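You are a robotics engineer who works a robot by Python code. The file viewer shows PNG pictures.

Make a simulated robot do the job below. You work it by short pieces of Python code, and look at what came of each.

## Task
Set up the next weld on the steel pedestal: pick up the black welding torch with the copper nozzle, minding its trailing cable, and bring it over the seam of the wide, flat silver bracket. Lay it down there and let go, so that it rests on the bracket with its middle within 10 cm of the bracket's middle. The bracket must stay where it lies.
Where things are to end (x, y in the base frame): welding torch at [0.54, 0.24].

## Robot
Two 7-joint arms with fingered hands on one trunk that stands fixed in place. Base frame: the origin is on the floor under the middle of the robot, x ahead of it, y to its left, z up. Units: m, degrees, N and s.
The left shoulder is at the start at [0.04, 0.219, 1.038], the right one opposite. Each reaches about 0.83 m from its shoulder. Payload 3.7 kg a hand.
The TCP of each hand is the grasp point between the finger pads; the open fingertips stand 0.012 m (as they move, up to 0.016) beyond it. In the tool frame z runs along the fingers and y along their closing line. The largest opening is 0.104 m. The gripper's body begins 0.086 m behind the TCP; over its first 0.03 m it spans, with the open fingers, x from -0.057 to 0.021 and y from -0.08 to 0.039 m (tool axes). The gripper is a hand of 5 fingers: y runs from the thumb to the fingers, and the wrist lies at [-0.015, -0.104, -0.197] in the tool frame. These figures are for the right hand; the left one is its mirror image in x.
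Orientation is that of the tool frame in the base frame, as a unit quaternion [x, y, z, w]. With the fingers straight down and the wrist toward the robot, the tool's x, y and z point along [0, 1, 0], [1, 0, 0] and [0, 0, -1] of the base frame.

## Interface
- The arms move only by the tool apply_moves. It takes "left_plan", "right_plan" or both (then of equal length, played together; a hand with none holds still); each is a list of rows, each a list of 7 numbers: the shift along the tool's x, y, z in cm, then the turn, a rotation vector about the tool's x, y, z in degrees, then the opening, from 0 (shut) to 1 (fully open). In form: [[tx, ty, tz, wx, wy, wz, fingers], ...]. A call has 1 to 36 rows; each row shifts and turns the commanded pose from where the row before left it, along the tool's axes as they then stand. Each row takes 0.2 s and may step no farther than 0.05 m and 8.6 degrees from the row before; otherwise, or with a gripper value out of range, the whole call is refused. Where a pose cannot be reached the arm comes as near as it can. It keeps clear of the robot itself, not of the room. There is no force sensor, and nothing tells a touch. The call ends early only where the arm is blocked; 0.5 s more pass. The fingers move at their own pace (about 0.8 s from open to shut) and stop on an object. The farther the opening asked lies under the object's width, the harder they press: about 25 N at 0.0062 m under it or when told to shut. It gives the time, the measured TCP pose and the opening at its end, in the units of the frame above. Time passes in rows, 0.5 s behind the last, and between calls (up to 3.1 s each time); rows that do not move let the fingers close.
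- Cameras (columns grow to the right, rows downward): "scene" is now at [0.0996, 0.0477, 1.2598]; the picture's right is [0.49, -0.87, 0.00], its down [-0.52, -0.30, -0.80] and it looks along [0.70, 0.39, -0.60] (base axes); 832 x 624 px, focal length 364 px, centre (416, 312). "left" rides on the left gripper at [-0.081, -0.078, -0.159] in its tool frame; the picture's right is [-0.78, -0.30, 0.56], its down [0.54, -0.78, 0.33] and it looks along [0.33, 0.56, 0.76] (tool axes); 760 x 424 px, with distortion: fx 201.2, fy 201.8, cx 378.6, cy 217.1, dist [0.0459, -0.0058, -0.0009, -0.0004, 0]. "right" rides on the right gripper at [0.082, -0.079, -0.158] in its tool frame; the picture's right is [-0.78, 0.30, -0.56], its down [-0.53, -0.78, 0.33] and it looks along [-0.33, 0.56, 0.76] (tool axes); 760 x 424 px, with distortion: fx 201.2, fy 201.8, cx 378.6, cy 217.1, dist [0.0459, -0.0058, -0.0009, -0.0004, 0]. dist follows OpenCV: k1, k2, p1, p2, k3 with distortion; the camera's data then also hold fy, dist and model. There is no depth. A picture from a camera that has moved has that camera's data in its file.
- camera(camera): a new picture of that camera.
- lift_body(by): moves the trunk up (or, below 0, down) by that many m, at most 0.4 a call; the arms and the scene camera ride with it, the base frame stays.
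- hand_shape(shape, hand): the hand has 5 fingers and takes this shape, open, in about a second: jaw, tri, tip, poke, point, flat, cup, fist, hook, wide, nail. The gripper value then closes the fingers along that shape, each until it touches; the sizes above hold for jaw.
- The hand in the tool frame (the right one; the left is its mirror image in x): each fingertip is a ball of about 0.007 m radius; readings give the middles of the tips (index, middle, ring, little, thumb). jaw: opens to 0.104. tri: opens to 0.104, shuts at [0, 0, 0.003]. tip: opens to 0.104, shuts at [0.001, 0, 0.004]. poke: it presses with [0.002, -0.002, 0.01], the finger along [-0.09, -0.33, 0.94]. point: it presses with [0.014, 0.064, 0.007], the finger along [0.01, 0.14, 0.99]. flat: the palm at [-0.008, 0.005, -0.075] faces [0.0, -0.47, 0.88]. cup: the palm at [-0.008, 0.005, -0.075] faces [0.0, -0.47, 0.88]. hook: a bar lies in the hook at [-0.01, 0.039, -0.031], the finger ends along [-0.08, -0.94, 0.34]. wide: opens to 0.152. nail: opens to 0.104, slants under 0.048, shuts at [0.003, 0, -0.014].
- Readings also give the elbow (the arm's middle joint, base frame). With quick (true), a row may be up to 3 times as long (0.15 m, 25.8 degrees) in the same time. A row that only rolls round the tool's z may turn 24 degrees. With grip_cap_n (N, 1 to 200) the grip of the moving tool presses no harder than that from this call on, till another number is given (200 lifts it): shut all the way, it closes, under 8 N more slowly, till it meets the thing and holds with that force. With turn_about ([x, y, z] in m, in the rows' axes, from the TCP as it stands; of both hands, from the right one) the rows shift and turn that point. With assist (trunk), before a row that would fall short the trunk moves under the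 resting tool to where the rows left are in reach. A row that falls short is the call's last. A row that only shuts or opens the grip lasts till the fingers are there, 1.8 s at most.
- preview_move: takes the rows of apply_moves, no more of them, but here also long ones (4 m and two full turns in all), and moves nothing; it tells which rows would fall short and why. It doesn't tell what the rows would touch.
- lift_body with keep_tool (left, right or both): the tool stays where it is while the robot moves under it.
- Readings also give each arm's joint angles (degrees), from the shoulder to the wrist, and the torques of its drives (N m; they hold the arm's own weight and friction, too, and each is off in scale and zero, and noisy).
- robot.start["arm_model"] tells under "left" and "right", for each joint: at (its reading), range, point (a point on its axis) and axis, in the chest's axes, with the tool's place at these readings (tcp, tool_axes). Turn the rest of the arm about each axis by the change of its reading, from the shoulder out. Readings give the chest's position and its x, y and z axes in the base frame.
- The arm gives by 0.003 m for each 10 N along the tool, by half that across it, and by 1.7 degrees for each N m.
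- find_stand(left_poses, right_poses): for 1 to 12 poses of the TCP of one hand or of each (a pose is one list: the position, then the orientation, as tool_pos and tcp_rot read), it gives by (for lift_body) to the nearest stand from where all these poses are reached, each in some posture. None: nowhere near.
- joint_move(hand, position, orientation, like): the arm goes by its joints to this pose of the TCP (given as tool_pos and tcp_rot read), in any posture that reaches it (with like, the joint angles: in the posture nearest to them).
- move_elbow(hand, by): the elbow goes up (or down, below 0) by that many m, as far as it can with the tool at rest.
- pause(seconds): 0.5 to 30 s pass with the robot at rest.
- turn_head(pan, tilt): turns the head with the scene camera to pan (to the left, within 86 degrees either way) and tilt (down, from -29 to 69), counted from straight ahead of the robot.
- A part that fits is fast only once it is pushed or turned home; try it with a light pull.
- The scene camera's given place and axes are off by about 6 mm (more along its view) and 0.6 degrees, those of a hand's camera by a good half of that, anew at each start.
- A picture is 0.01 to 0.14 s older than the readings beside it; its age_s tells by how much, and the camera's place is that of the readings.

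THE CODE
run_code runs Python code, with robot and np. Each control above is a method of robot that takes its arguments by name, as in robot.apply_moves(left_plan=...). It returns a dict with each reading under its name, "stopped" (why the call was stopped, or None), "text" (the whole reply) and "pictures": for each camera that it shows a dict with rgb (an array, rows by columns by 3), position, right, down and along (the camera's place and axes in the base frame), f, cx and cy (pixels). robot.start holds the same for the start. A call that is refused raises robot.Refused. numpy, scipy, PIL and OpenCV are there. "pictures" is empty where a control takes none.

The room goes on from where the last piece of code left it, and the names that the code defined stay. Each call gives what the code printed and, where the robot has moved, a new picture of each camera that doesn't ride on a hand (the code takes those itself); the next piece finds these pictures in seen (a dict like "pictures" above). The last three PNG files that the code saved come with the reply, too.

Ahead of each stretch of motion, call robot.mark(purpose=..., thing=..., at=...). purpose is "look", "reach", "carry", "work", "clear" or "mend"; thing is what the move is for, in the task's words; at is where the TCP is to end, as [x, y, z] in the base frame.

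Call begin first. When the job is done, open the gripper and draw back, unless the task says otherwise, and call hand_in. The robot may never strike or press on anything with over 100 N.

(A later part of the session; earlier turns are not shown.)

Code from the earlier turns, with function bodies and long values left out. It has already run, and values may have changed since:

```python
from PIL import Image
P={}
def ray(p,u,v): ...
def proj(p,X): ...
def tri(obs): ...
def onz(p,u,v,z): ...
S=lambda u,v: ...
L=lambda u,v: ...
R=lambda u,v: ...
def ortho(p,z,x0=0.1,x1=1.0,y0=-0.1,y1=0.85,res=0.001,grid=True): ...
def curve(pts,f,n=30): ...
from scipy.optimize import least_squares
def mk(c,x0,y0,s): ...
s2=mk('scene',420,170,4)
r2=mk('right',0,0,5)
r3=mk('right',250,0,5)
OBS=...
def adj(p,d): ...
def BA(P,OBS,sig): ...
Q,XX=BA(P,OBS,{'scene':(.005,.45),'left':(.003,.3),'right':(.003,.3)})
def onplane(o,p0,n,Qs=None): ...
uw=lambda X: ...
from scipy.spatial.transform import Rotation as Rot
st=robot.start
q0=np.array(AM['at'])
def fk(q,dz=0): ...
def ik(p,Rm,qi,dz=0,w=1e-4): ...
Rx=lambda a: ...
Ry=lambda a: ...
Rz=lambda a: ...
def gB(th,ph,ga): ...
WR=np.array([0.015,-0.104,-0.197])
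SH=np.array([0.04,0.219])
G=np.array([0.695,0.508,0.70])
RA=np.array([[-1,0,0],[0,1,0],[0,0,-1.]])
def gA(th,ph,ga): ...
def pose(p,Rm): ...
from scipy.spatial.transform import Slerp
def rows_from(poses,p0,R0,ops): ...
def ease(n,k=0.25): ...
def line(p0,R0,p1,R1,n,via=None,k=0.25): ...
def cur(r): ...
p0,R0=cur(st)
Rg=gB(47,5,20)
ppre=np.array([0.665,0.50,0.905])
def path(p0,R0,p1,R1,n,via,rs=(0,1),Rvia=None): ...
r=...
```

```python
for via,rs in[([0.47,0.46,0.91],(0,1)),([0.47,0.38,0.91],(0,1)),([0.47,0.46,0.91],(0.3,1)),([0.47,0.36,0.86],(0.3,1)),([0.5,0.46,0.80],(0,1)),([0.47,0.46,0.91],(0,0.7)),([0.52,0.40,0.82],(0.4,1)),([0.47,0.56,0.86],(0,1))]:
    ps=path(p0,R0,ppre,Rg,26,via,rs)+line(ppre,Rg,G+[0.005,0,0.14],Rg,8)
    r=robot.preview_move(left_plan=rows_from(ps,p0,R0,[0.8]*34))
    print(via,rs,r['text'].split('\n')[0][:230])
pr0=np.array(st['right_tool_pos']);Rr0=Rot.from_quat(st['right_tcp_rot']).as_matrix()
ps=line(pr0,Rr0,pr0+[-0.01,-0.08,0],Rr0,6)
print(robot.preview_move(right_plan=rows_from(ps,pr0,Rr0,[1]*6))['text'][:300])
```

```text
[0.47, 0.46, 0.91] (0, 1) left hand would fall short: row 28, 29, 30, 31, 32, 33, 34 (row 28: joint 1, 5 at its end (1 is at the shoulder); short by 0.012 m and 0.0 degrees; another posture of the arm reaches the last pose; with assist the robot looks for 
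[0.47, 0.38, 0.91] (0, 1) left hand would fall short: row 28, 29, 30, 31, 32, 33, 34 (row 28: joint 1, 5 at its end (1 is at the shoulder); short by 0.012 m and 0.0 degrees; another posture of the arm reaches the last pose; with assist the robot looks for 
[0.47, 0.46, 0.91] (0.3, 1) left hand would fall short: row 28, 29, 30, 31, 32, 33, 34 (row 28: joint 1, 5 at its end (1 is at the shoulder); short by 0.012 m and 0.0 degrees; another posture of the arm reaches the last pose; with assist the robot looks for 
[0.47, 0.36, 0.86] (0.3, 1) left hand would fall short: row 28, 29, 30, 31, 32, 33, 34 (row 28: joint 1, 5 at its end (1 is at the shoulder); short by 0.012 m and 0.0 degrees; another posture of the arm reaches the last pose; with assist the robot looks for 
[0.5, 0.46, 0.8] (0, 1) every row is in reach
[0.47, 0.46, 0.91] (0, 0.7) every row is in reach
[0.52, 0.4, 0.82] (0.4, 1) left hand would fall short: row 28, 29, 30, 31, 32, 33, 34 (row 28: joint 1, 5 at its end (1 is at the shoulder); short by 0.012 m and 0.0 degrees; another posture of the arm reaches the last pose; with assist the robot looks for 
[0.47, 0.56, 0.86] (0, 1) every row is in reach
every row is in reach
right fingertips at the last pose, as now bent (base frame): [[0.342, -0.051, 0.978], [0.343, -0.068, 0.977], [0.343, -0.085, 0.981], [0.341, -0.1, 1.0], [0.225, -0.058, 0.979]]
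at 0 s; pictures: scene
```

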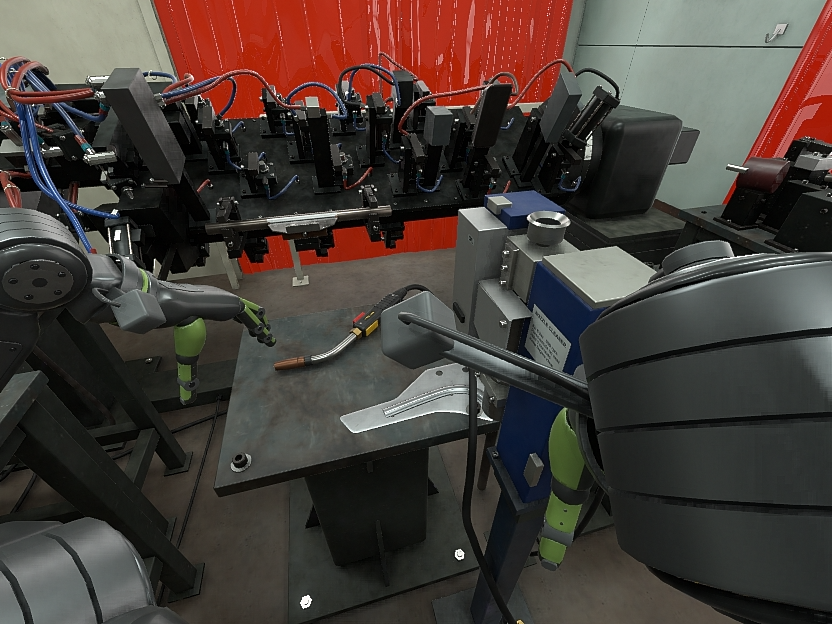

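```python
via,rs,n=[0.47,0.52,0.86],(0,0.8),22
ps=path(p0,R0,ppre,Rg,n,via,rs)
chk=robot.preview_move(left_plan=rows_from(ps+line(ppre,Rg,G+[0.005,0,0.14],Rg,8),p0,R0,[0.8]*(n+8)))
print(chk['text'].split('\n')[0][:200])
if 'every row is in reach' in chk['text']:
    lp=rows_from(ps,p0,R0,list(np.linspace(1,0.8,n)))
    rp=rows_from(line(pr0,Rr0,pr0+[-0.01,-0.08,0],Rr0,n),pr0,Rr0,[1]*n)
    robot.mark(purpose='reach',thing='welding torch',at=[0.695,0.508,0.70])
    r=robot.apply_moves(left_plan=lp,right_plan=rp);print(r['text'])
    def snap(tag,cams=('left','right','scene'),s=2):
        D={}
        for c in cams:
            D[c]=robot.camera(camera=c)['pictures'][c]
            if c!='scene':
                im=Image.fromarray(D[c]['rgb']);im.resize((im.width*s,im.height*s),Image.BICUBIC).save(f'{c}_{tag}.png')
        return D
    P1=snap('1');r_1=r
```

```text
every row is in reach
time_s: 5.5
left_tool_pos: [0.6641, 0.4986, 0.9049]
left_tcp_rot: [0.905, 0.142, 0.385, -0.109]
left_grip_width: 0.0799
left_shape: jaw
left_fingertips: [[-0.0061, 0.0482, 0.0036], [0.011, 0.0495, 0.0042], [0.0269, 0.0499, -0.0002], [0.0419, 0.0497, -0.0149], [-0.0013, -0.0489, 0.0033]]
left_joint angles: [-66.8, 124.8, 46.8, 52.9, 158.2, -39.6, -121.9]
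left_joint torques: [14.24, 5.92, 6.59, -2.52, 0.4, 0.41, 0.11]
left_elbow: [0.224, 0.4706, 1.1068]
right_tool_pos: [0.285, -0.0583, 0.9809]
right_tcp_rot: [0.707, 0.707, -0.001, 0.0]
right_grip_width: 0.1034
right_shape: jaw
right_fingertips: [[0.0057, 0.0586, 0.0027], [-0.0113, 0.0592, 0.0037], [-0.028, 0.0588, 0.0003], [-0.0432, 0.0567, -0.0191], [-0.0002, -0.0588, 0.0025]]
right_joint angles: [122.2, 27.4, -78.6, 140.7, 94.4, -99.1, 113.2]
right_joint torques: [10.64, 0.0, 4.78, -3.9, -0.82, -0.29, -0.03]
right_elbow: [0.2864, -0.3458, 1.2001]
left joints allow a turn about the tool's z of: [20.0, -30.0]
right joints allow a turn about the tool's z of: [110.0, -270.0]
trunk travel left (down, up): [-0.275, 0.196]
chest position: [0.0014, 0.0015, 1.0398]
chest axes: [[1.0, 0.0, -0.0013], [0.0, 1.0, -0.0015], [0.0013, 0.0015, 1.0]]
head pan, tilt: [29.5, 36.8]
at 5 s; pictures: scene, left_1.png, right_1.png
```

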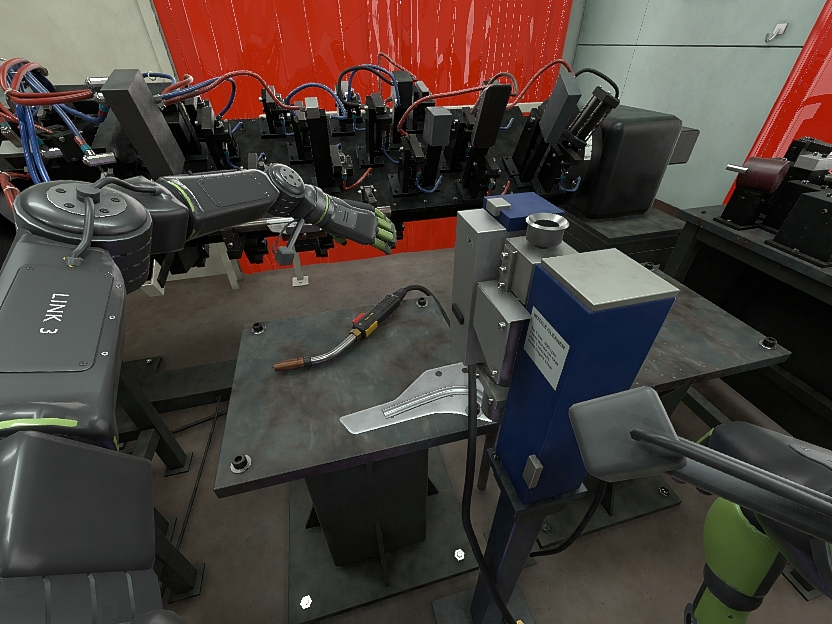

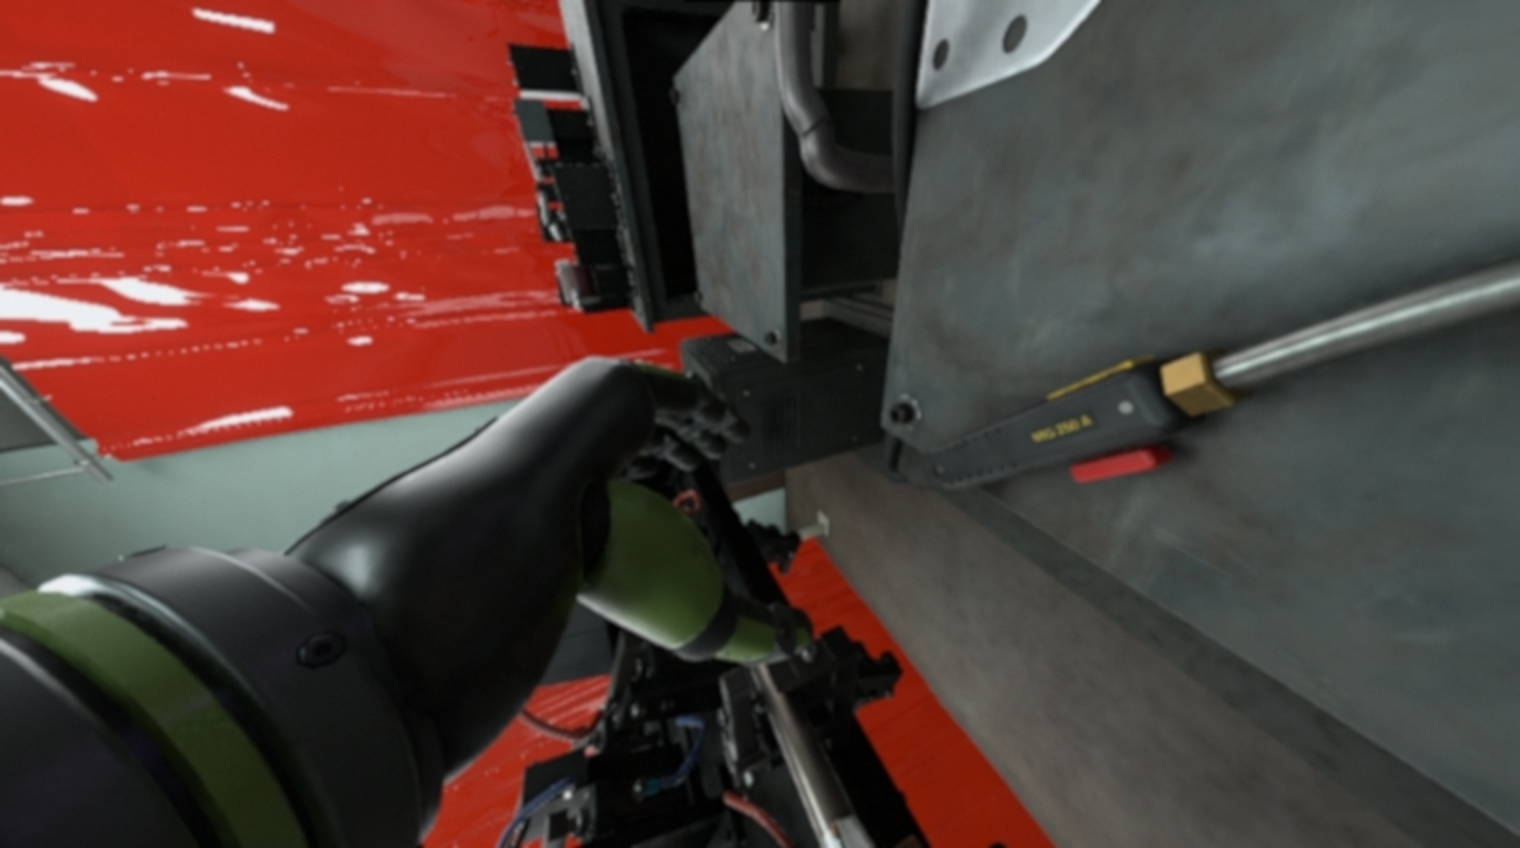

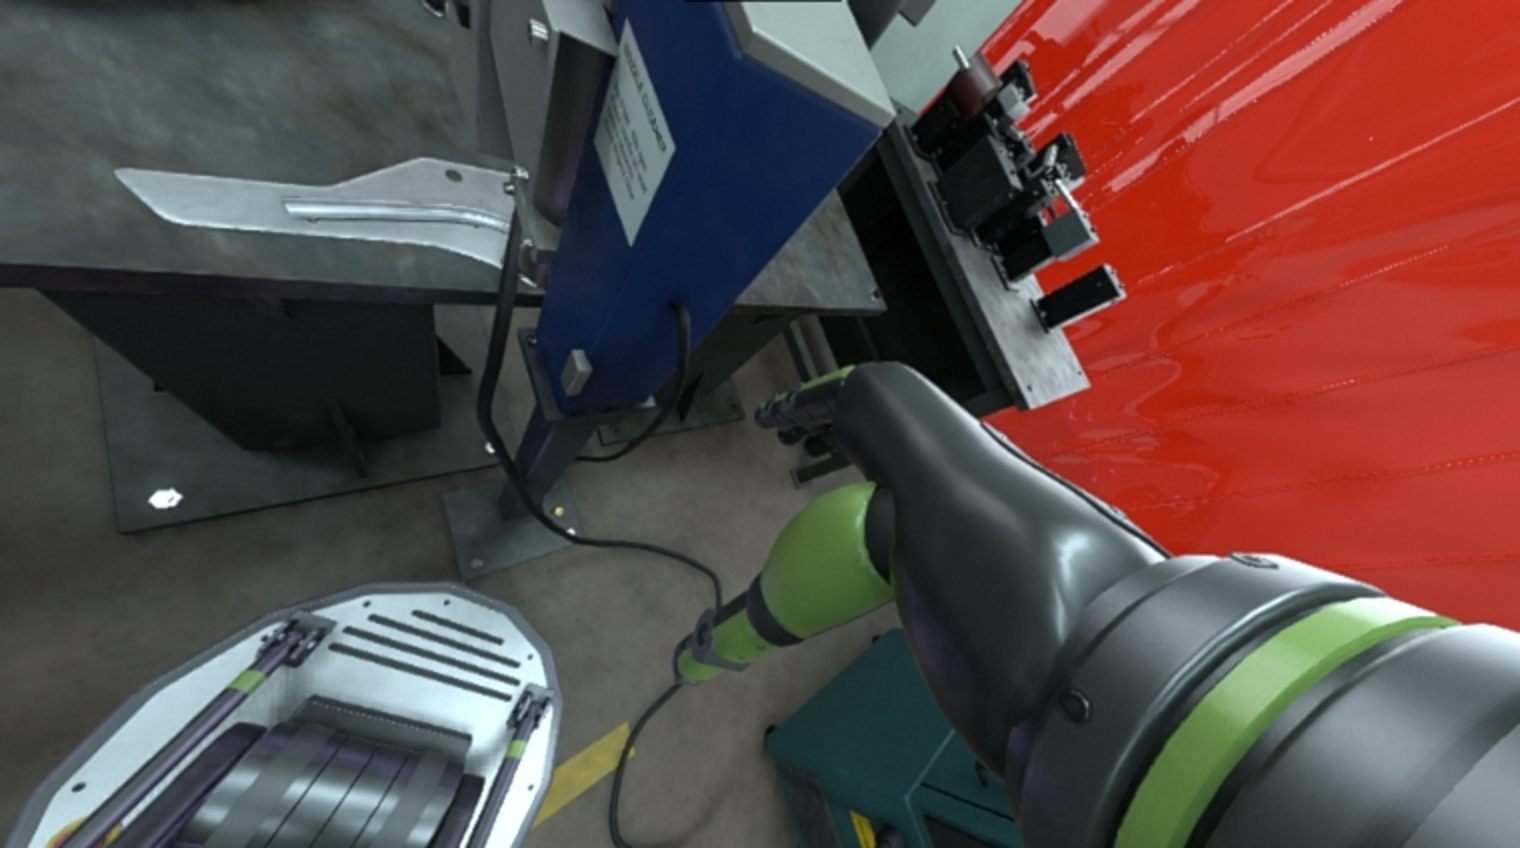

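```python
p1c,R1c=ppre.copy(),Rg.copy()
qn=np.array(r_1['left_joint angles'])
print(fk(qn)[0],r_1['left_tool_pos'])
for dz in(0.14,0.18,0.22,0.25,0.27):
  for a in[(47,5,20),(50,5,22),(50,8,25)]:
    Rm=gB(*a)
    ps=line(p1c,R1c,G+[0,0,dz],Rm,10)
    r=robot.preview_move(left_plan=rows_from(ps,p1c,R1c,[0.8]*10))
    q,e,ea=ik(G,Rm,qn,-dz)
    print(dz,a,q.round(),round(e,4),round(ea,1),'|',r['text'].split('\n')[0][:170])
```

```text
[0.6623388  0.49607288 0.90378247] [0.6641, 0.4986, 0.9049]
0.14 (47, 5, 20) [ -66.  134.   28.   58.  164.  -19. -117.] 0.0181 13.7 | left hand would fall short: row 3, 4, 5, 6, 7, 8, 9 (row 3: joint 1, 5 at its end (1 is at the shoulder); short by 0.011 m and 0.0 degrees; another posture of the arm rea
0.14 (50, 5, 22) [ -66.  133.   28.   59.  164.  -16. -117.] 0.0165 12.6 | left hand would fall short: row 3, 4, 5, 6, 7, 8, 9 (row 3: joint 1, 5 at its end (1 is at the shoulder); short by 0.01 m and 0.0 degrees; another posture of the arm reac
0.14 (50, 8, 25) [ -66.  135.   27.   58.  164.  -15. -116.] 0.0136 9.8 | left hand would fall short: row 3, 4, 5, 6, 7, 8, 10 (row 3: joint 1, 5 at its end (1 is at the shoulder); short by 0.006 m and 0.0 degrees; another posture of the arm re
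0.18 (47, 5, 20) [ -66.  132.   35.   52.  164.  -28. -121.] 0.0106 9.2 | left hand would fall short: row 3, 4, 5, 6, 7, 8, 10 (row 3: joint 1, 5 at its end (1 is at the shoulder); short by 0.005 m and 0.0 degrees; another posture of the arm re
0.18 (50, 5, 22) [ -66.  131.   35.   54.  164.  -25. -121.] 0.0089 7.9 | left hand would fall short: row 4, 5, 6, 7, 9 (row 4: joint 1, 5 at its end (1 is at the shoulder); short by 0.008 m and 0.0 degrees; another posture of the arm reaches t
0.18 (50, 8, 25) [ -66.  132.   34.   53.  164.  -25. -120.] 0.0059 4.9 | left hand would fall short: row 5, 7, 10 (row 5: joint 1, 5 at its end (1 is at the shoulder); short by 0.008 m and 1.0 degrees; another posture of the arm reaches the la
0.22 (47, 5, 20) [ -66.  132.   40.   45.  164.  -38. -122.] 0.0058 5.5 | left hand would fall short: row 4, 5, 7, 9 (row 4: joint 1, 5 at its end (1 is at the shoulder); short by 0.005 m and 0.0 degrees; another posture of the arm reaches the 
0.22 (50, 5, 22) [ -66.  131.   41.   48.  164.  -35. -123.] 0.0039 3.7 | left hand would fall short: row 5, 7 (row 5: joint 1, 5 at its end (1 is at the shoulder); short by 0.006 m and 0.0 degrees; another posture of the arm reaches the last p
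0.22 (50, 8, 25) [ -66.  132.   39.   46.  164.  -35. -121.] 0.001 0.9 | every row is in reach
0.25 (47, 5, 20) [ -66.  133.   42.   39.  164.  -45. -122.] 0.0033 3.3 | left hand would fall short: row 6, 9 (row 6: joint 1, 5 at its end (1 is at the shoulder); short by 0.008 m and 0.0 degrees; another posture of the arm reaches the last p
0.25 (50, 5, 22) [ -66.  132.   44.   42.  164.  -42. -123.] 0.0013 1.3 | every row is in reach
0.25 (50, 8, 25) [ -66.  132.   45.   43.  157.  -41. -117.] 0.0 0.0 | every row is in reach
0.27 (47, 5, 20) [ -66.  135.   44.   35.  164.  -50. -122.] 0.0022 2.3 | left hand would fall short: row 8 (row 8: joint 1, 5 at its end (1 is at the shoulder); short by 0.009 m and 0.0 degrees; another posture of the arm reaches the last pose
0.27 (50, 5, 22) [ -66.  133.   45.   37.  164.  -47. -123.] 0.0001 0.1 | every row is in reach
0.27 (50, 8, 25) [ -64.  133.   44.   41.  156.  -43. -116.] 0.0 0.0 | every row is in reach
at 5 s; pictures: scene
```

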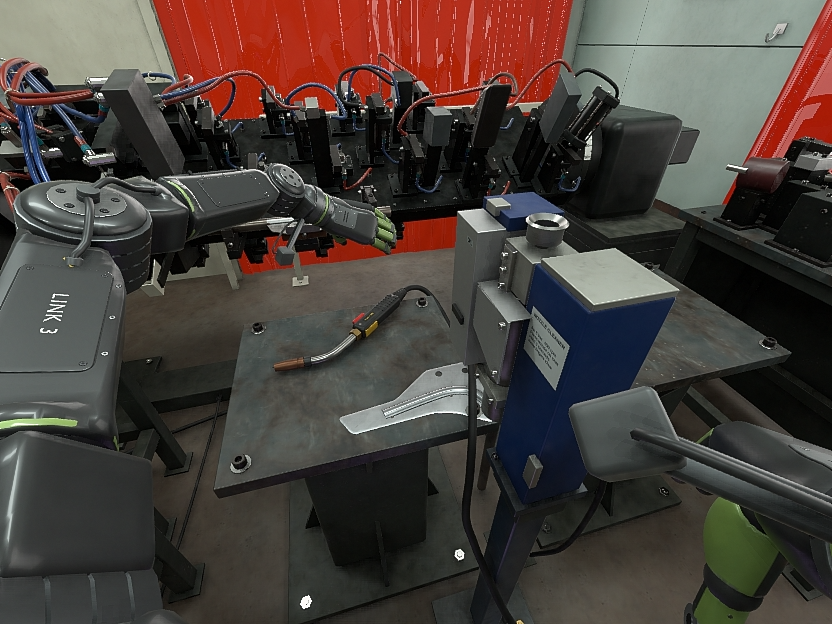

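```python
for qi in([64,32,13,51,44,-84,-113],[40,55,10,51,70,-70,-120],[10,60,-10,51,120,-60,-130]):
    q1,e,ea=ik(ppre,Rg,np.array(qi,float),0,w=1e-3);print(q1.round(),e,ea)
    for s in np.linspace(0,1,7):
        a,b,pts=fk(qn+(q1-qn)*s);print('   tcp',a.round(3),uw(a),round(np.linalg.norm(a-ppre),3),'wrist',pts[5].round(3),'elbow',pts[3].round(3))
im=Image.fromarray(P1['left']['rgb']).crop((420,130,760,290)); im=im.point(lambda v:255*(v/255)**0.75); im.resize((im.width*5,im.height*5),Image.BICUBIC).save('a.png')
im=Image.fromarray(P1['scene']['rgb']).crop((230,270,510,450)); im=im.point(lambda v:255*(v/255)**0.8);im.resize((im.width*6,im.height*6),Image.BICUBIC).save('b.png')
im=Image.fromarray(P1['scene']['rgb']).crop((230,140,420,280)); im=im.point(lambda v:255*(v/255)**0.7);im.resize((im.width*6,im.height*6),Image.BICUBIC).save('c.png')
```

```text
[  64.   32.   13.   51.   44.  -84. -113.] 1.1278335021057243e-08 2.6587677534831446e-05
   tcp [0.662 0.496 0.904] (0.118, 0.819, 0.904) 0.005 wrist [0.505 0.536 1.058] elbow [0.222 0.47  1.102]
   tcp [0.567 0.658 0.995] (-0.065, 0.867, 0.995) 0.207 wrist [0.393 0.647 1.136] elbow [0.134 0.512 1.111]
   tcp [0.46  0.76  0.985] (-0.212, 0.862, 0.985) 0.341 wrist [0.287 0.719 1.121] elbow [0.068 0.533 1.063]
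   tcp [0.413 0.784 0.903] (-0.263, 0.846, 0.903) 0.38 wrist [0.246 0.745 1.047] elbow [0.055 0.53  0.985]
   tcp [0.455 0.734 0.823] (-0.197, 0.841, 0.823) 0.325 wrist [0.292 0.722 0.975] elbow [0.104 0.504 0.917]
   tcp [0.56  0.63  0.814] (-0.049, 0.841, 0.814) 0.19 wrist [0.4   0.651 0.969] elbow [0.193 0.456 0.895]
   tcp [0.665 0.5   0.905] (0.117, 0.824, 0.905) 0.0 wrist [0.508 0.54  1.059] elbow [0.286 0.391 0.937]
[  63.   40.   -4.   51.   61.  -77. -108.] 8.826256612725183e-07 0.001609796253943795
   tcp [0.662 0.496 0.904] (0.118, 0.819, 0.904) 0.005 wrist [0.505 0.536 1.058] elbow [0.222 0.47  1.102]
   tcp [0.571 0.653 0.987] (-0.058, 0.866, 0.987) 0.198 wrist [0.4   0.643 1.13 ] elbow [0.139 0.51  1.114]
   tcp [0.47  0.75  0.976] (-0.198, 0.862, 0.976) 0.325 wrist [0.3   0.713 1.118] elbow [0.074 0.531 1.074]
   tcp [0.426 0.771 0.901] (-0.244, 0.846, 0.901) 0.362 wrist [0.261 0.739 1.049] elbow [0.057 0.533 1.003]
   tcp [0.465 0.722 0.828] (-0.182, 0.84, 0.828) 0.309 wrist [0.304 0.716 0.983] elbow [0.096 0.514 0.939]
   tcp [0.563 0.623 0.82 ] (-0.042, 0.839, 0.82) 0.181 wrist [0.405 0.648 0.976] elbow [0.176 0.476 0.913]
   tcp [0.665 0.5   0.905] (0.117, 0.824, 0.905) 0.0 wrist [0.508 0.54  1.059] elbow [0.265 0.421 0.945]
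[  67.   50.  -29.   51.   82.  -67. -104.] 1.9593559371763984e-06 0.003876762752900027
   tcp [0.662 0.496 0.904] (0.118, 0.819, 0.904) 0.005 wrist [0.505 0.536 1.058] elbow [0.222 0.47  1.102]
   tcp [0.574 0.651 0.981] (-0.054, 0.866, 0.981) 0.192 wrist [0.405 0.64  1.126] elbow [0.143 0.507 1.12 ]
   tcp [0.478 0.745 0.97 ] (-0.188, 0.864, 0.97) 0.315 wrist [0.311 0.708 1.114] elbow [0.08  0.529 1.088]
   tcp [0.437 0.764 0.899] (-0.231, 0.849, 0.899) 0.349 wrist [0.274 0.733 1.05 ] elbow [0.059 0.534 1.026]
   tcp [0.475 0.714 0.832] (-0.169, 0.841, 0.832) 0.296 wrist [0.315 0.711 0.988] elbow [0.09  0.523 0.967]
   tcp [0.568 0.617 0.826] (-0.035, 0.838, 0.826) 0.171 wrist [0.41  0.644 0.982] elbow [0.16  0.495 0.942]
   tcp [0.665 0.5   0.905] (0.117, 0.824, 0.905) 0.0 wrist [0.508 0.54  1.059] elbow [0.242 0.453 0.97 ]
at 5 s; pictures: a.png, b.png, c.png
```

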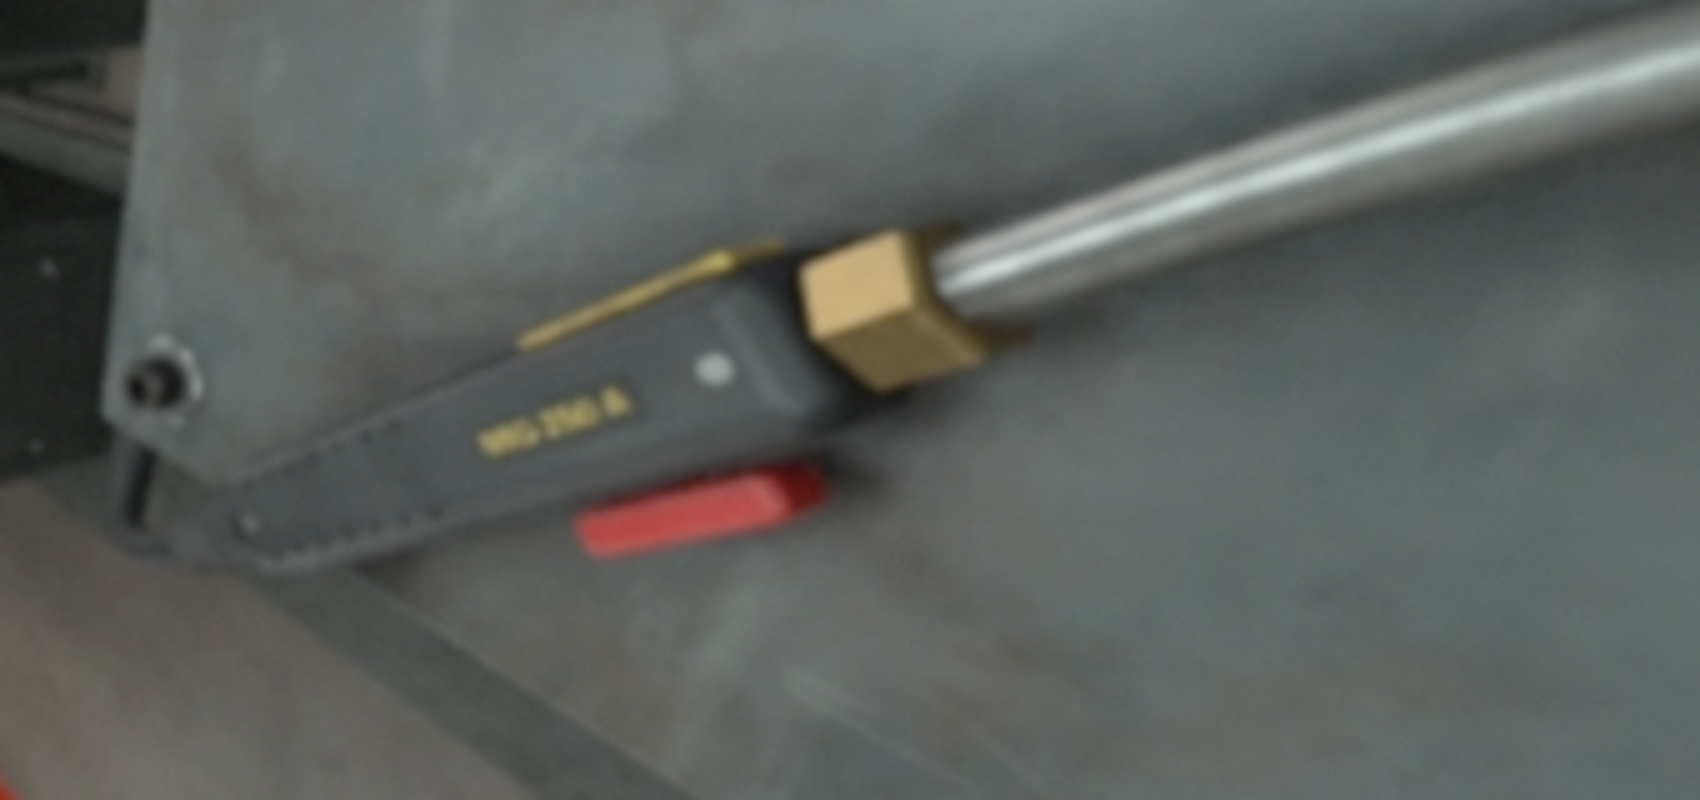

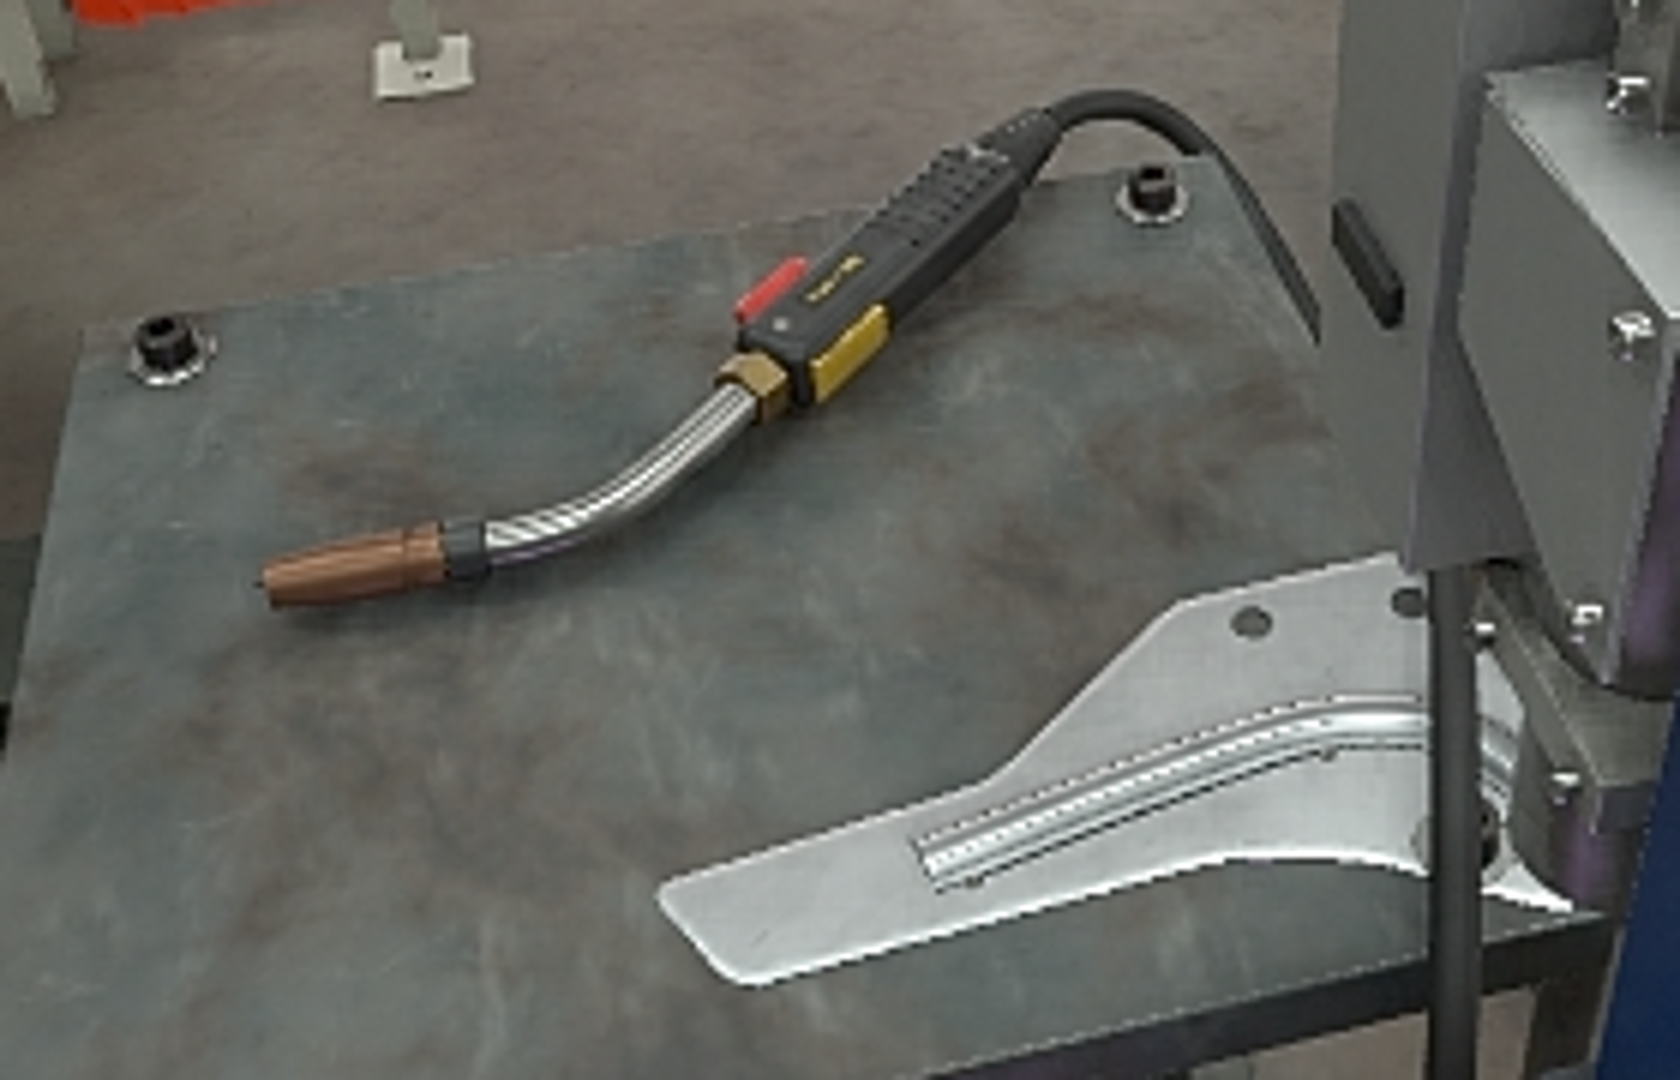

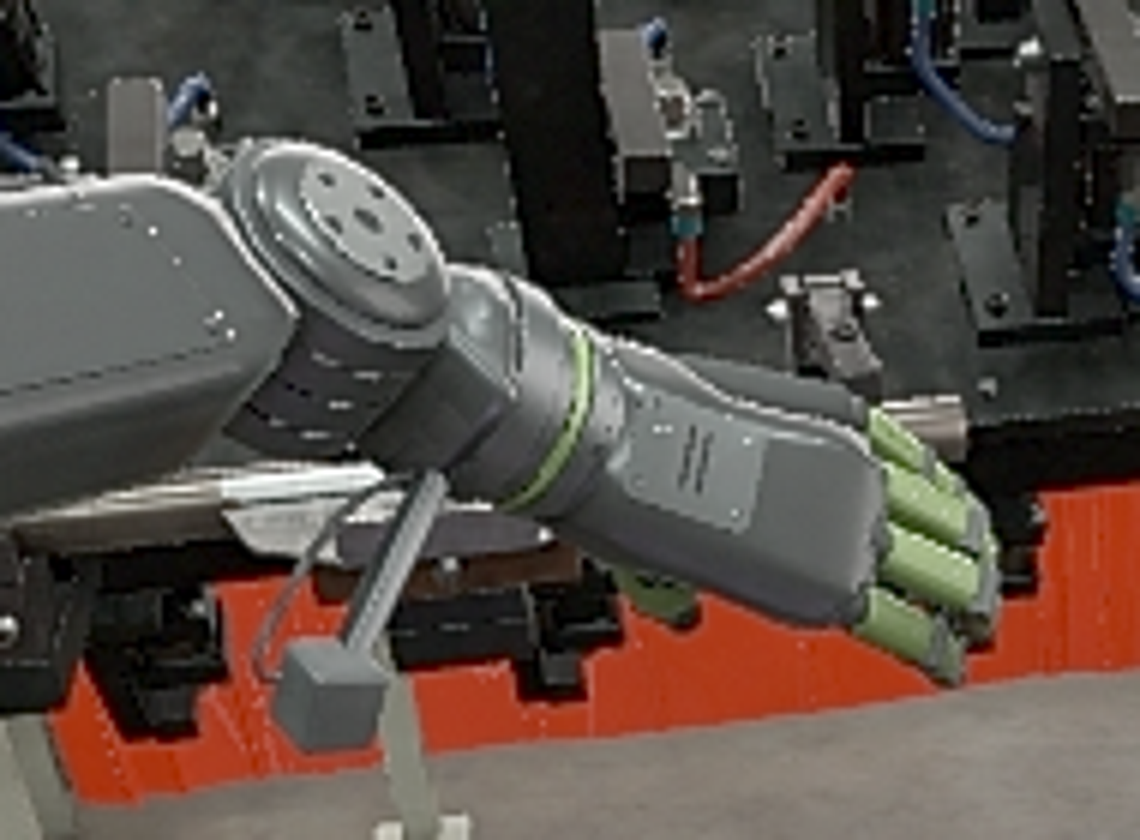

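```python
PICS={'scene':('scene',P['scene']),'left':('left',P['left']),'right':('right',P['right']),
      'scene1':('scene',P1['scene']),'left1':('left',P1['left']),'right1':('right',P1['right'])}
la=mk('left1',420,130,5); lb=mk('left1',0,0,2); sb=mk('scene1',230,270,6); rb=mk('right1',0,0,2)
O2={k:list(v) for k,v in OBS.items()}
del O2['bigbox bottom'],O2['tip'],O2['text']
O2['screw']+=[la(714,369),sb(781,324)]
O2['boltfar']=[r2(1243,133),la(147,388),sb(1152,174)]
O2['hole']+=[lb(1014,34),sb(1251,622),rb(453,176)]
O2['hole2']+=[lb(940,54),sb(1408,602)]
O2['brk c1']+=[sb(657,893),rb(114,171)]
O2['brk corner']+=[sb(1180,601),lb(1042,65),rb(421,158)]
O2['brk far']=[sb(1393,553),lb(918,109),r2(1436,570)]
O2['floorbolt1']+=[rb(165,498)]
O2['screw2']=[la(250,524),sb(972,150)]
O2['farcorner']=[la(101,412),sb(1212,155),r2(1308,142)]
O2['textA']=[la(630,400),sb(808,299),r2(797,55)]
O2['textM']=[la(480,445),sb(862,259),r2(880,35)]
O2['trig rear out']=[la(598,556),sb(793,257)]
O2['nut']=[la(917,302),sb(741,371)]
O2['cap2']+=[rb(752,33)];O2['lab2']+=[rb(676,147)];O2['midscrew']+=[rb(538,31)]
def adjc(p,d):
    B=np.stack([p['right'],p['down'],p['along']],1)
    q=dict(p);q['position']=p['position']+B@d[:3];B2=B@Rot.from_rotvec(d[3:]).as_matrix()
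    q['right'],q['down'],q['along']=B2.T;return q
SIG={'scene':([.004,.004,.006],.4),'left':([.0025,.0025,.0035],.25),'right':([.0025,.0025,.0035],.25)}
def BA2(PICS,OBS,show=True):
    cams=list(SIG);pics=list(PICS);names=list(OBS)
    X0=np.array([tri([(PICS[c][1],u,v) for c,u,v in OBS[n]])[0] for n in names])
    nc=6*3+6*len(pics)
    def cam(x): return {k:adjc(PICS[k][1],x[6*cams.index(PICS[k][0]):][:6]+x[18+6*i:][:6]) for i,k in enumerate(pics)}
    def pj(p,X):
        c=(X-p['position']);x=c@p['right']/(c@p['along']);y=c@p['down']/(c@p['along'])
        if 'dist' in p:
            k1,k2,p1,p2,k3=p['dist'];r2=x*x+y*y;f=1+k1*r2+k2*r2**2
            x,y=x*f+2*p1*x*y+p2*(r2+2*x*x),y*f+p1*(r2+2*y*y)+2*p2*x*y
        return np.array([x*p['f']+p['cx'],y*p.get('fy',p['f'])+p['cy']])
    def res(x):
        Qq=cam(x);X=x[nc:].reshape(-1,3);r=[]
        for n,Xi in zip(names,X):
            for c,u,v in OBS[n]: r+=list((pj(Qq[c],Xi)-[u,v])/0.6)
        for i,c in enumerate(cams): r+=list(x[6*i:6*i+3]/SIG[c][0])+list(x[6*i+3:6*i+6]/np.radians(SIG[c][1]))
        for i,c in enumerate(pics): r+=list(x[18+6*i:][:3]/0.0007)+list(x[21+6*i:][:3]/np.radians(0.1))
        return np.array(r)
    s=least_squares(res,np.r_[np.zeros(nc),X0.ravel()],loss='soft_l1',f_scale=2,x_scale=0.01)
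    x=s.x;Qq=cam(x);X=x[nc:].reshape(-1,3);D={c:x[6*i:6*i+6] for i,c in enumerate(cams)}
    if show:
        for c in cams: print(c,D[c][:3].round(4),np.degrees(D[c][3:]).round(2))
        for n,Xi in zip(names,X): print(n,Xi.round(4),[round(float(np.linalg.norm(pj(Qq[c],Xi)-[u,v])),1) for c,u,v in OBS[n]])
    return Qq,dict(zip(names,X)),D
Q2,X2,DM=BA2(PICS,O2)
ortho(Q2['left1'],0.708,x0=0.55,x1=0.85,y0=0.40,y1=0.62,res=0.00025).save('a.png')
ortho(Q2['scene1'],0.708,x0=0.55,x1=0.85,y0=0.40,y1=0.62,res=0.00025).save('b.png')
```

```text
scene [-0.0025  0.0018  0.0051] [ 0.22 -0.59 -0.14]
left [0.0009 0.0022 0.0017] [-0.01 -0.04  0.1 ]
right [ 0.0051 -0.0035 -0.0015] [-0.15  0.18  0.1 ]
brk c1 [0.4048 0.3975 0.6809] [0.1, 0.3, 0.5, 0.1, 0.3]
hole [0.5984 0.2859 0.6855] [0.4, 0.0, 0.5, 0.4, 0.3, 0.3]
hole2 [0.6349 0.2413 0.6867] [0.4, 0.1, 0.6, 0.5, 0.0]
seam a [0.4594 0.336  0.6852] [0.5, 0.1, 0.4]
seam b [0.4511 0.3228 0.6803] [0.9, 1.0, 0.6]
brk corner [0.5956 0.3146 0.6834] [0.0, 0.7, 0.5, 0.7, 0.2, 0.9]
brk inner [0.4975 0.3282 0.6833] [1.1, 0.1, 0.8]
tablecorner [0.1984 0.4829 0.6842] [0.2, 0.2]
bolt [0.2471 0.4749 0.7064] [0.3, 0.3]
boltfar [0.8085 0.4457 0.6982] [0.4, 0.7, 0.5]
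floorbolt1 [0.2312 0.4774 0.0339] [0.2, 0.4, 0.3, 0.3]
floorbolt2 [0.5434 0.1634 0.0361] [0.2, 0.1, 0.3]
nozbase [0.4726 0.5492 0.6992] [0.3, 0.3, 0.0]
screw [0.6239 0.5096 0.7158] [0.6, 0.5, 0.4, 0.1, 0.3]
cap1 [0.4446 0.1051 1.0827] [0.5, 0.3]
cap2 [0.3872 0.0476 1.0825] [0.6, 0.3, 0.3]
cap3 [0.5067 0.0455 1.0828] [0.6, 0.5]
lab1 [0.4348 0.1017 1.0325] [0.4, 0.3]
lab2 [0.3906 0.0554 1.0314] [0.9, 0.3, 0.6]
lab3 [0.4375 0.1019 0.9708] [0.3, 0.3]
mid1 [0.4772 0.179  1.0148] [0.0, 0.0]
mid2 [0.4149 0.1182 1.0182] [0.4, 0.3]
midscrew [0.4154 0.1262 1.011 ] [0.1, 0.1, 0.0]
sc2 [0.4724 0.1485 1.0246] [0.0, 0.0]
sc3 [0.4685 0.1488 1.0467] [0.3, 0.2]
handle bot [0.4709 0.1934 0.9472] [0.6, 0.4]
handle top [0.49   0.2158 0.9602] [0.4, 0.3]
lowscrew [0.4503 0.1307 0.848 ] [0.2, 0.2, 0.0]
lowscrew2 [0.483  0.1671 0.8497] [0.2, 0.2, 0.0]
plate screw [0.4373 0.1081 0.745 ] [0.3, 0.4, 0.0]
brk far [0.6605 0.2541 0.6877] [2.4, 2.0, 0.9]
screw2 [0.7595 0.5084 0.7198] [0.1, 0.1]
farcorner [0.858  0.4406 0.6849] [0.0, 0.7, 0.5]
textA [0.6409 0.51   0.7152] [0.1, 0.5, 0.6]
textM [0.6769 0.5086 0.7155] [0.1, 0.5, 0.1]
trig rear out [0.6717 0.5422 0.7052] [0.1, 0.2]
nut [0.5947 0.5097 0.7113] [0.1, 0.6]
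at 5 s; pictures: a.png, b.png
```

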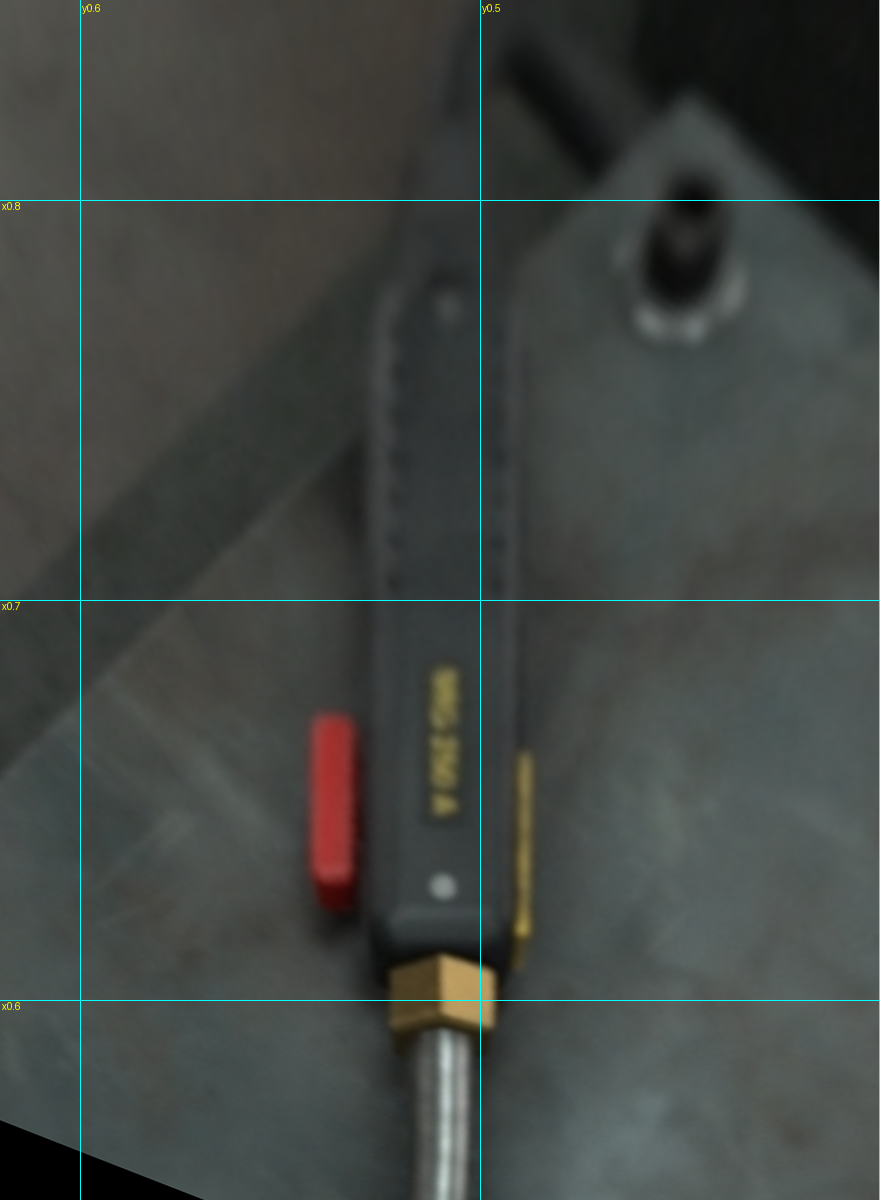

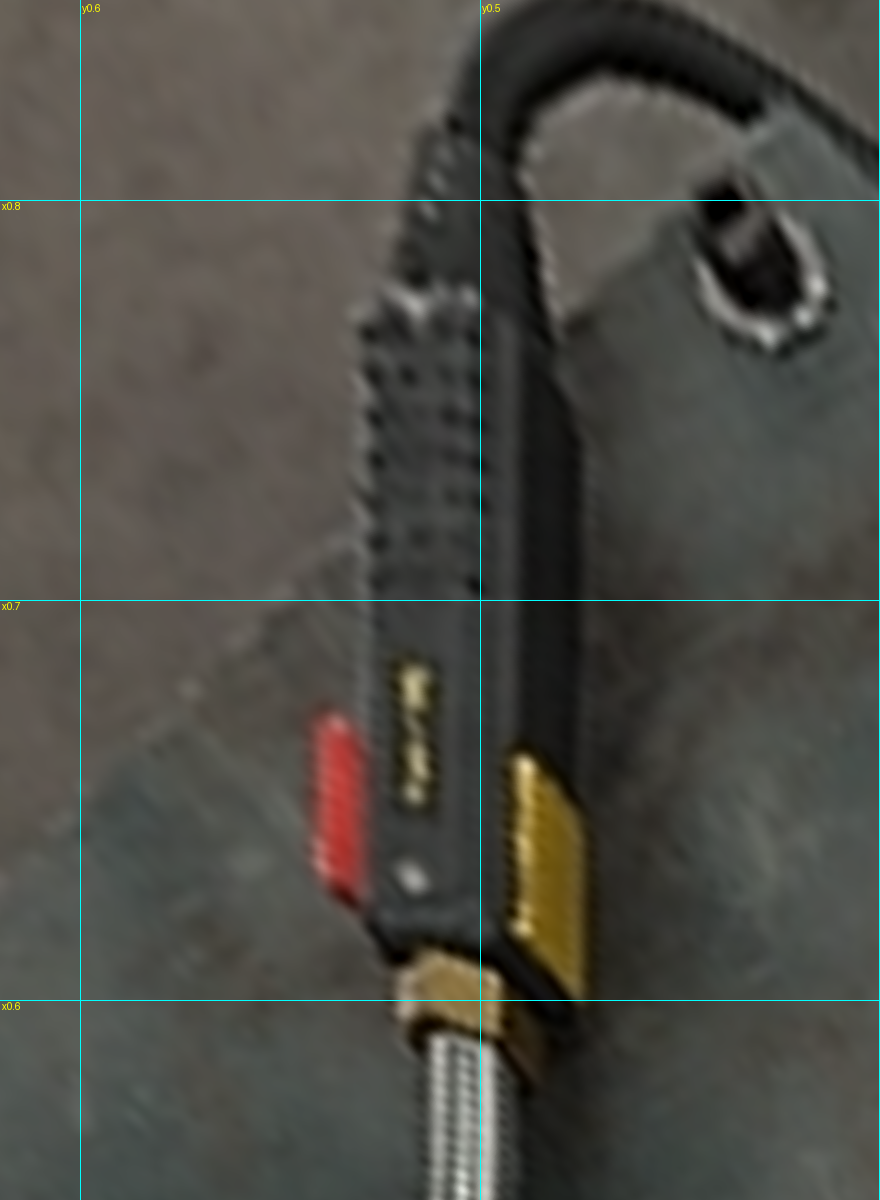

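```python
G=np.array([0.700,0.509,0.702])
off=np.array(r_1['left_tool_pos'])-fk(qn)[0]
for dz in(0.25,0.27):
  for th in(46,50,54):
    s=''
    for ga in(20,23,26,29,32):
        q,e,ea=ik(G-off,gB(th,2,ga),qn,-dz,w=1e-5)
        pv=robot.preview_move(left_plan=rows_from(line(p1c,R1c,G+[-0.02,-0.005,dz+0.03],gB(th,2,ga),8)+line(G+[-0.02,-0.005,dz+0.03],gB(th,2,ga),G+[0,0,dz],gB(th,2,ga),5),p1c,R1c,[0.8]*13))
        s+=f' | ga{ga}: e{e*1000:.1f} a{ea:.1f} '+('OK' if 'every row' in pv['text'] else 'no')
    print(dz,th,s)
# the place
for dz in(0.2,0.15):
  for yaw in(-15,0,15):
    q,e,ea=ik(np.array([0.62,0.265,0.71]),gB(50,2,yaw),np.array([-55,130,45,80,150,-40,-115.]),-dz,w=1e-3)
    print(dz,yaw,q.round(),round(e,4),round(ea,1),'elbow',fk(q,-dz)[2][3].round(3),'wrist',fk(q,-dz)[2][5].round(3))
```

```text
0.25 46  | ga20: e5.2 a5.2 no | ga23: e3.6 a3.5 no | ga26: e2.0 a1.9 no | ga29: e0.3 a0.3 OK | ga32: e0.0 a0.0 OK
0.25 50  | ga20: e4.0 a4.1 no | ga23: e2.3 a2.3 no | ga26: e0.6 a0.6 OK | ga29: e0.0 a0.0 OK | ga32: e0.0 a0.0 OK
0.25 54  | ga20: e3.3 a3.4 no | ga23: e1.6 a1.6 no | ga26: e0.0 a0.0 OK | ga29: e0.0 a0.0 OK | ga32: e0.0 a0.0 OK
0.27 46  | ga20: e4.0 a4.1 no | ga23: e2.4 a2.5 no | ga26: e0.8 a0.9 OK | ga29: e0.0 a0.0 OK | ga32: e0.0 a0.0 OK
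0.27 50  | ga20: e2.7 a2.7 no | ga23: e1.0 a1.0 OK | ga26: e0.0 a0.0 OK | ga29: e0.0 a0.0 OK | ga32: e0.0 a0.0 OK
0.27 54  | ga20: e1.7 a1.8 no | ga23: e0.0 a0.0 OK | ga26: e0.0 a0.0 OK | ga29: e0.0 a0.0 OK | ga32: e0.0 a0.0 OK
0.2 -15 [ -66.  127.   54.   77.  164.  -43. -137.] 0.0 0.0 elbow [0.229 0.463 0.91 ] wrist [0.509 0.398 0.852]
0.2 0 [ -59.  125.   47.   89.  151.  -23. -115.] 0.0 0.0 elbow [0.214 0.468 0.927] wrist [0.479 0.365 0.852]
0.2 15 [ -45.  137.   25.   98.  160.   -2. -103.] 0.0 0.0 elbow [0.222 0.427 0.993] wrist [0.458 0.325 0.852]
0.15 -15 [ -66.  128.   47.   81.  164.  -34. -139.] 0.0032 5.3 elbow [0.236 0.457 0.961] wrist [0.503 0.38  0.865]
0.15 0 [ -66.  125.   47.   89.  158.  -19. -125.] 0.0 0.0 elbow [0.224 0.468 0.956] wrist [0.479 0.365 0.852]
0.15 15 [ -54.  135.   28.   97.  159.    3. -108.] 0.0 0.0 elbow [0.236 0.436 1.01 ] wrist [0.458 0.325 0.852]
at 5 s; pictures: scene
```

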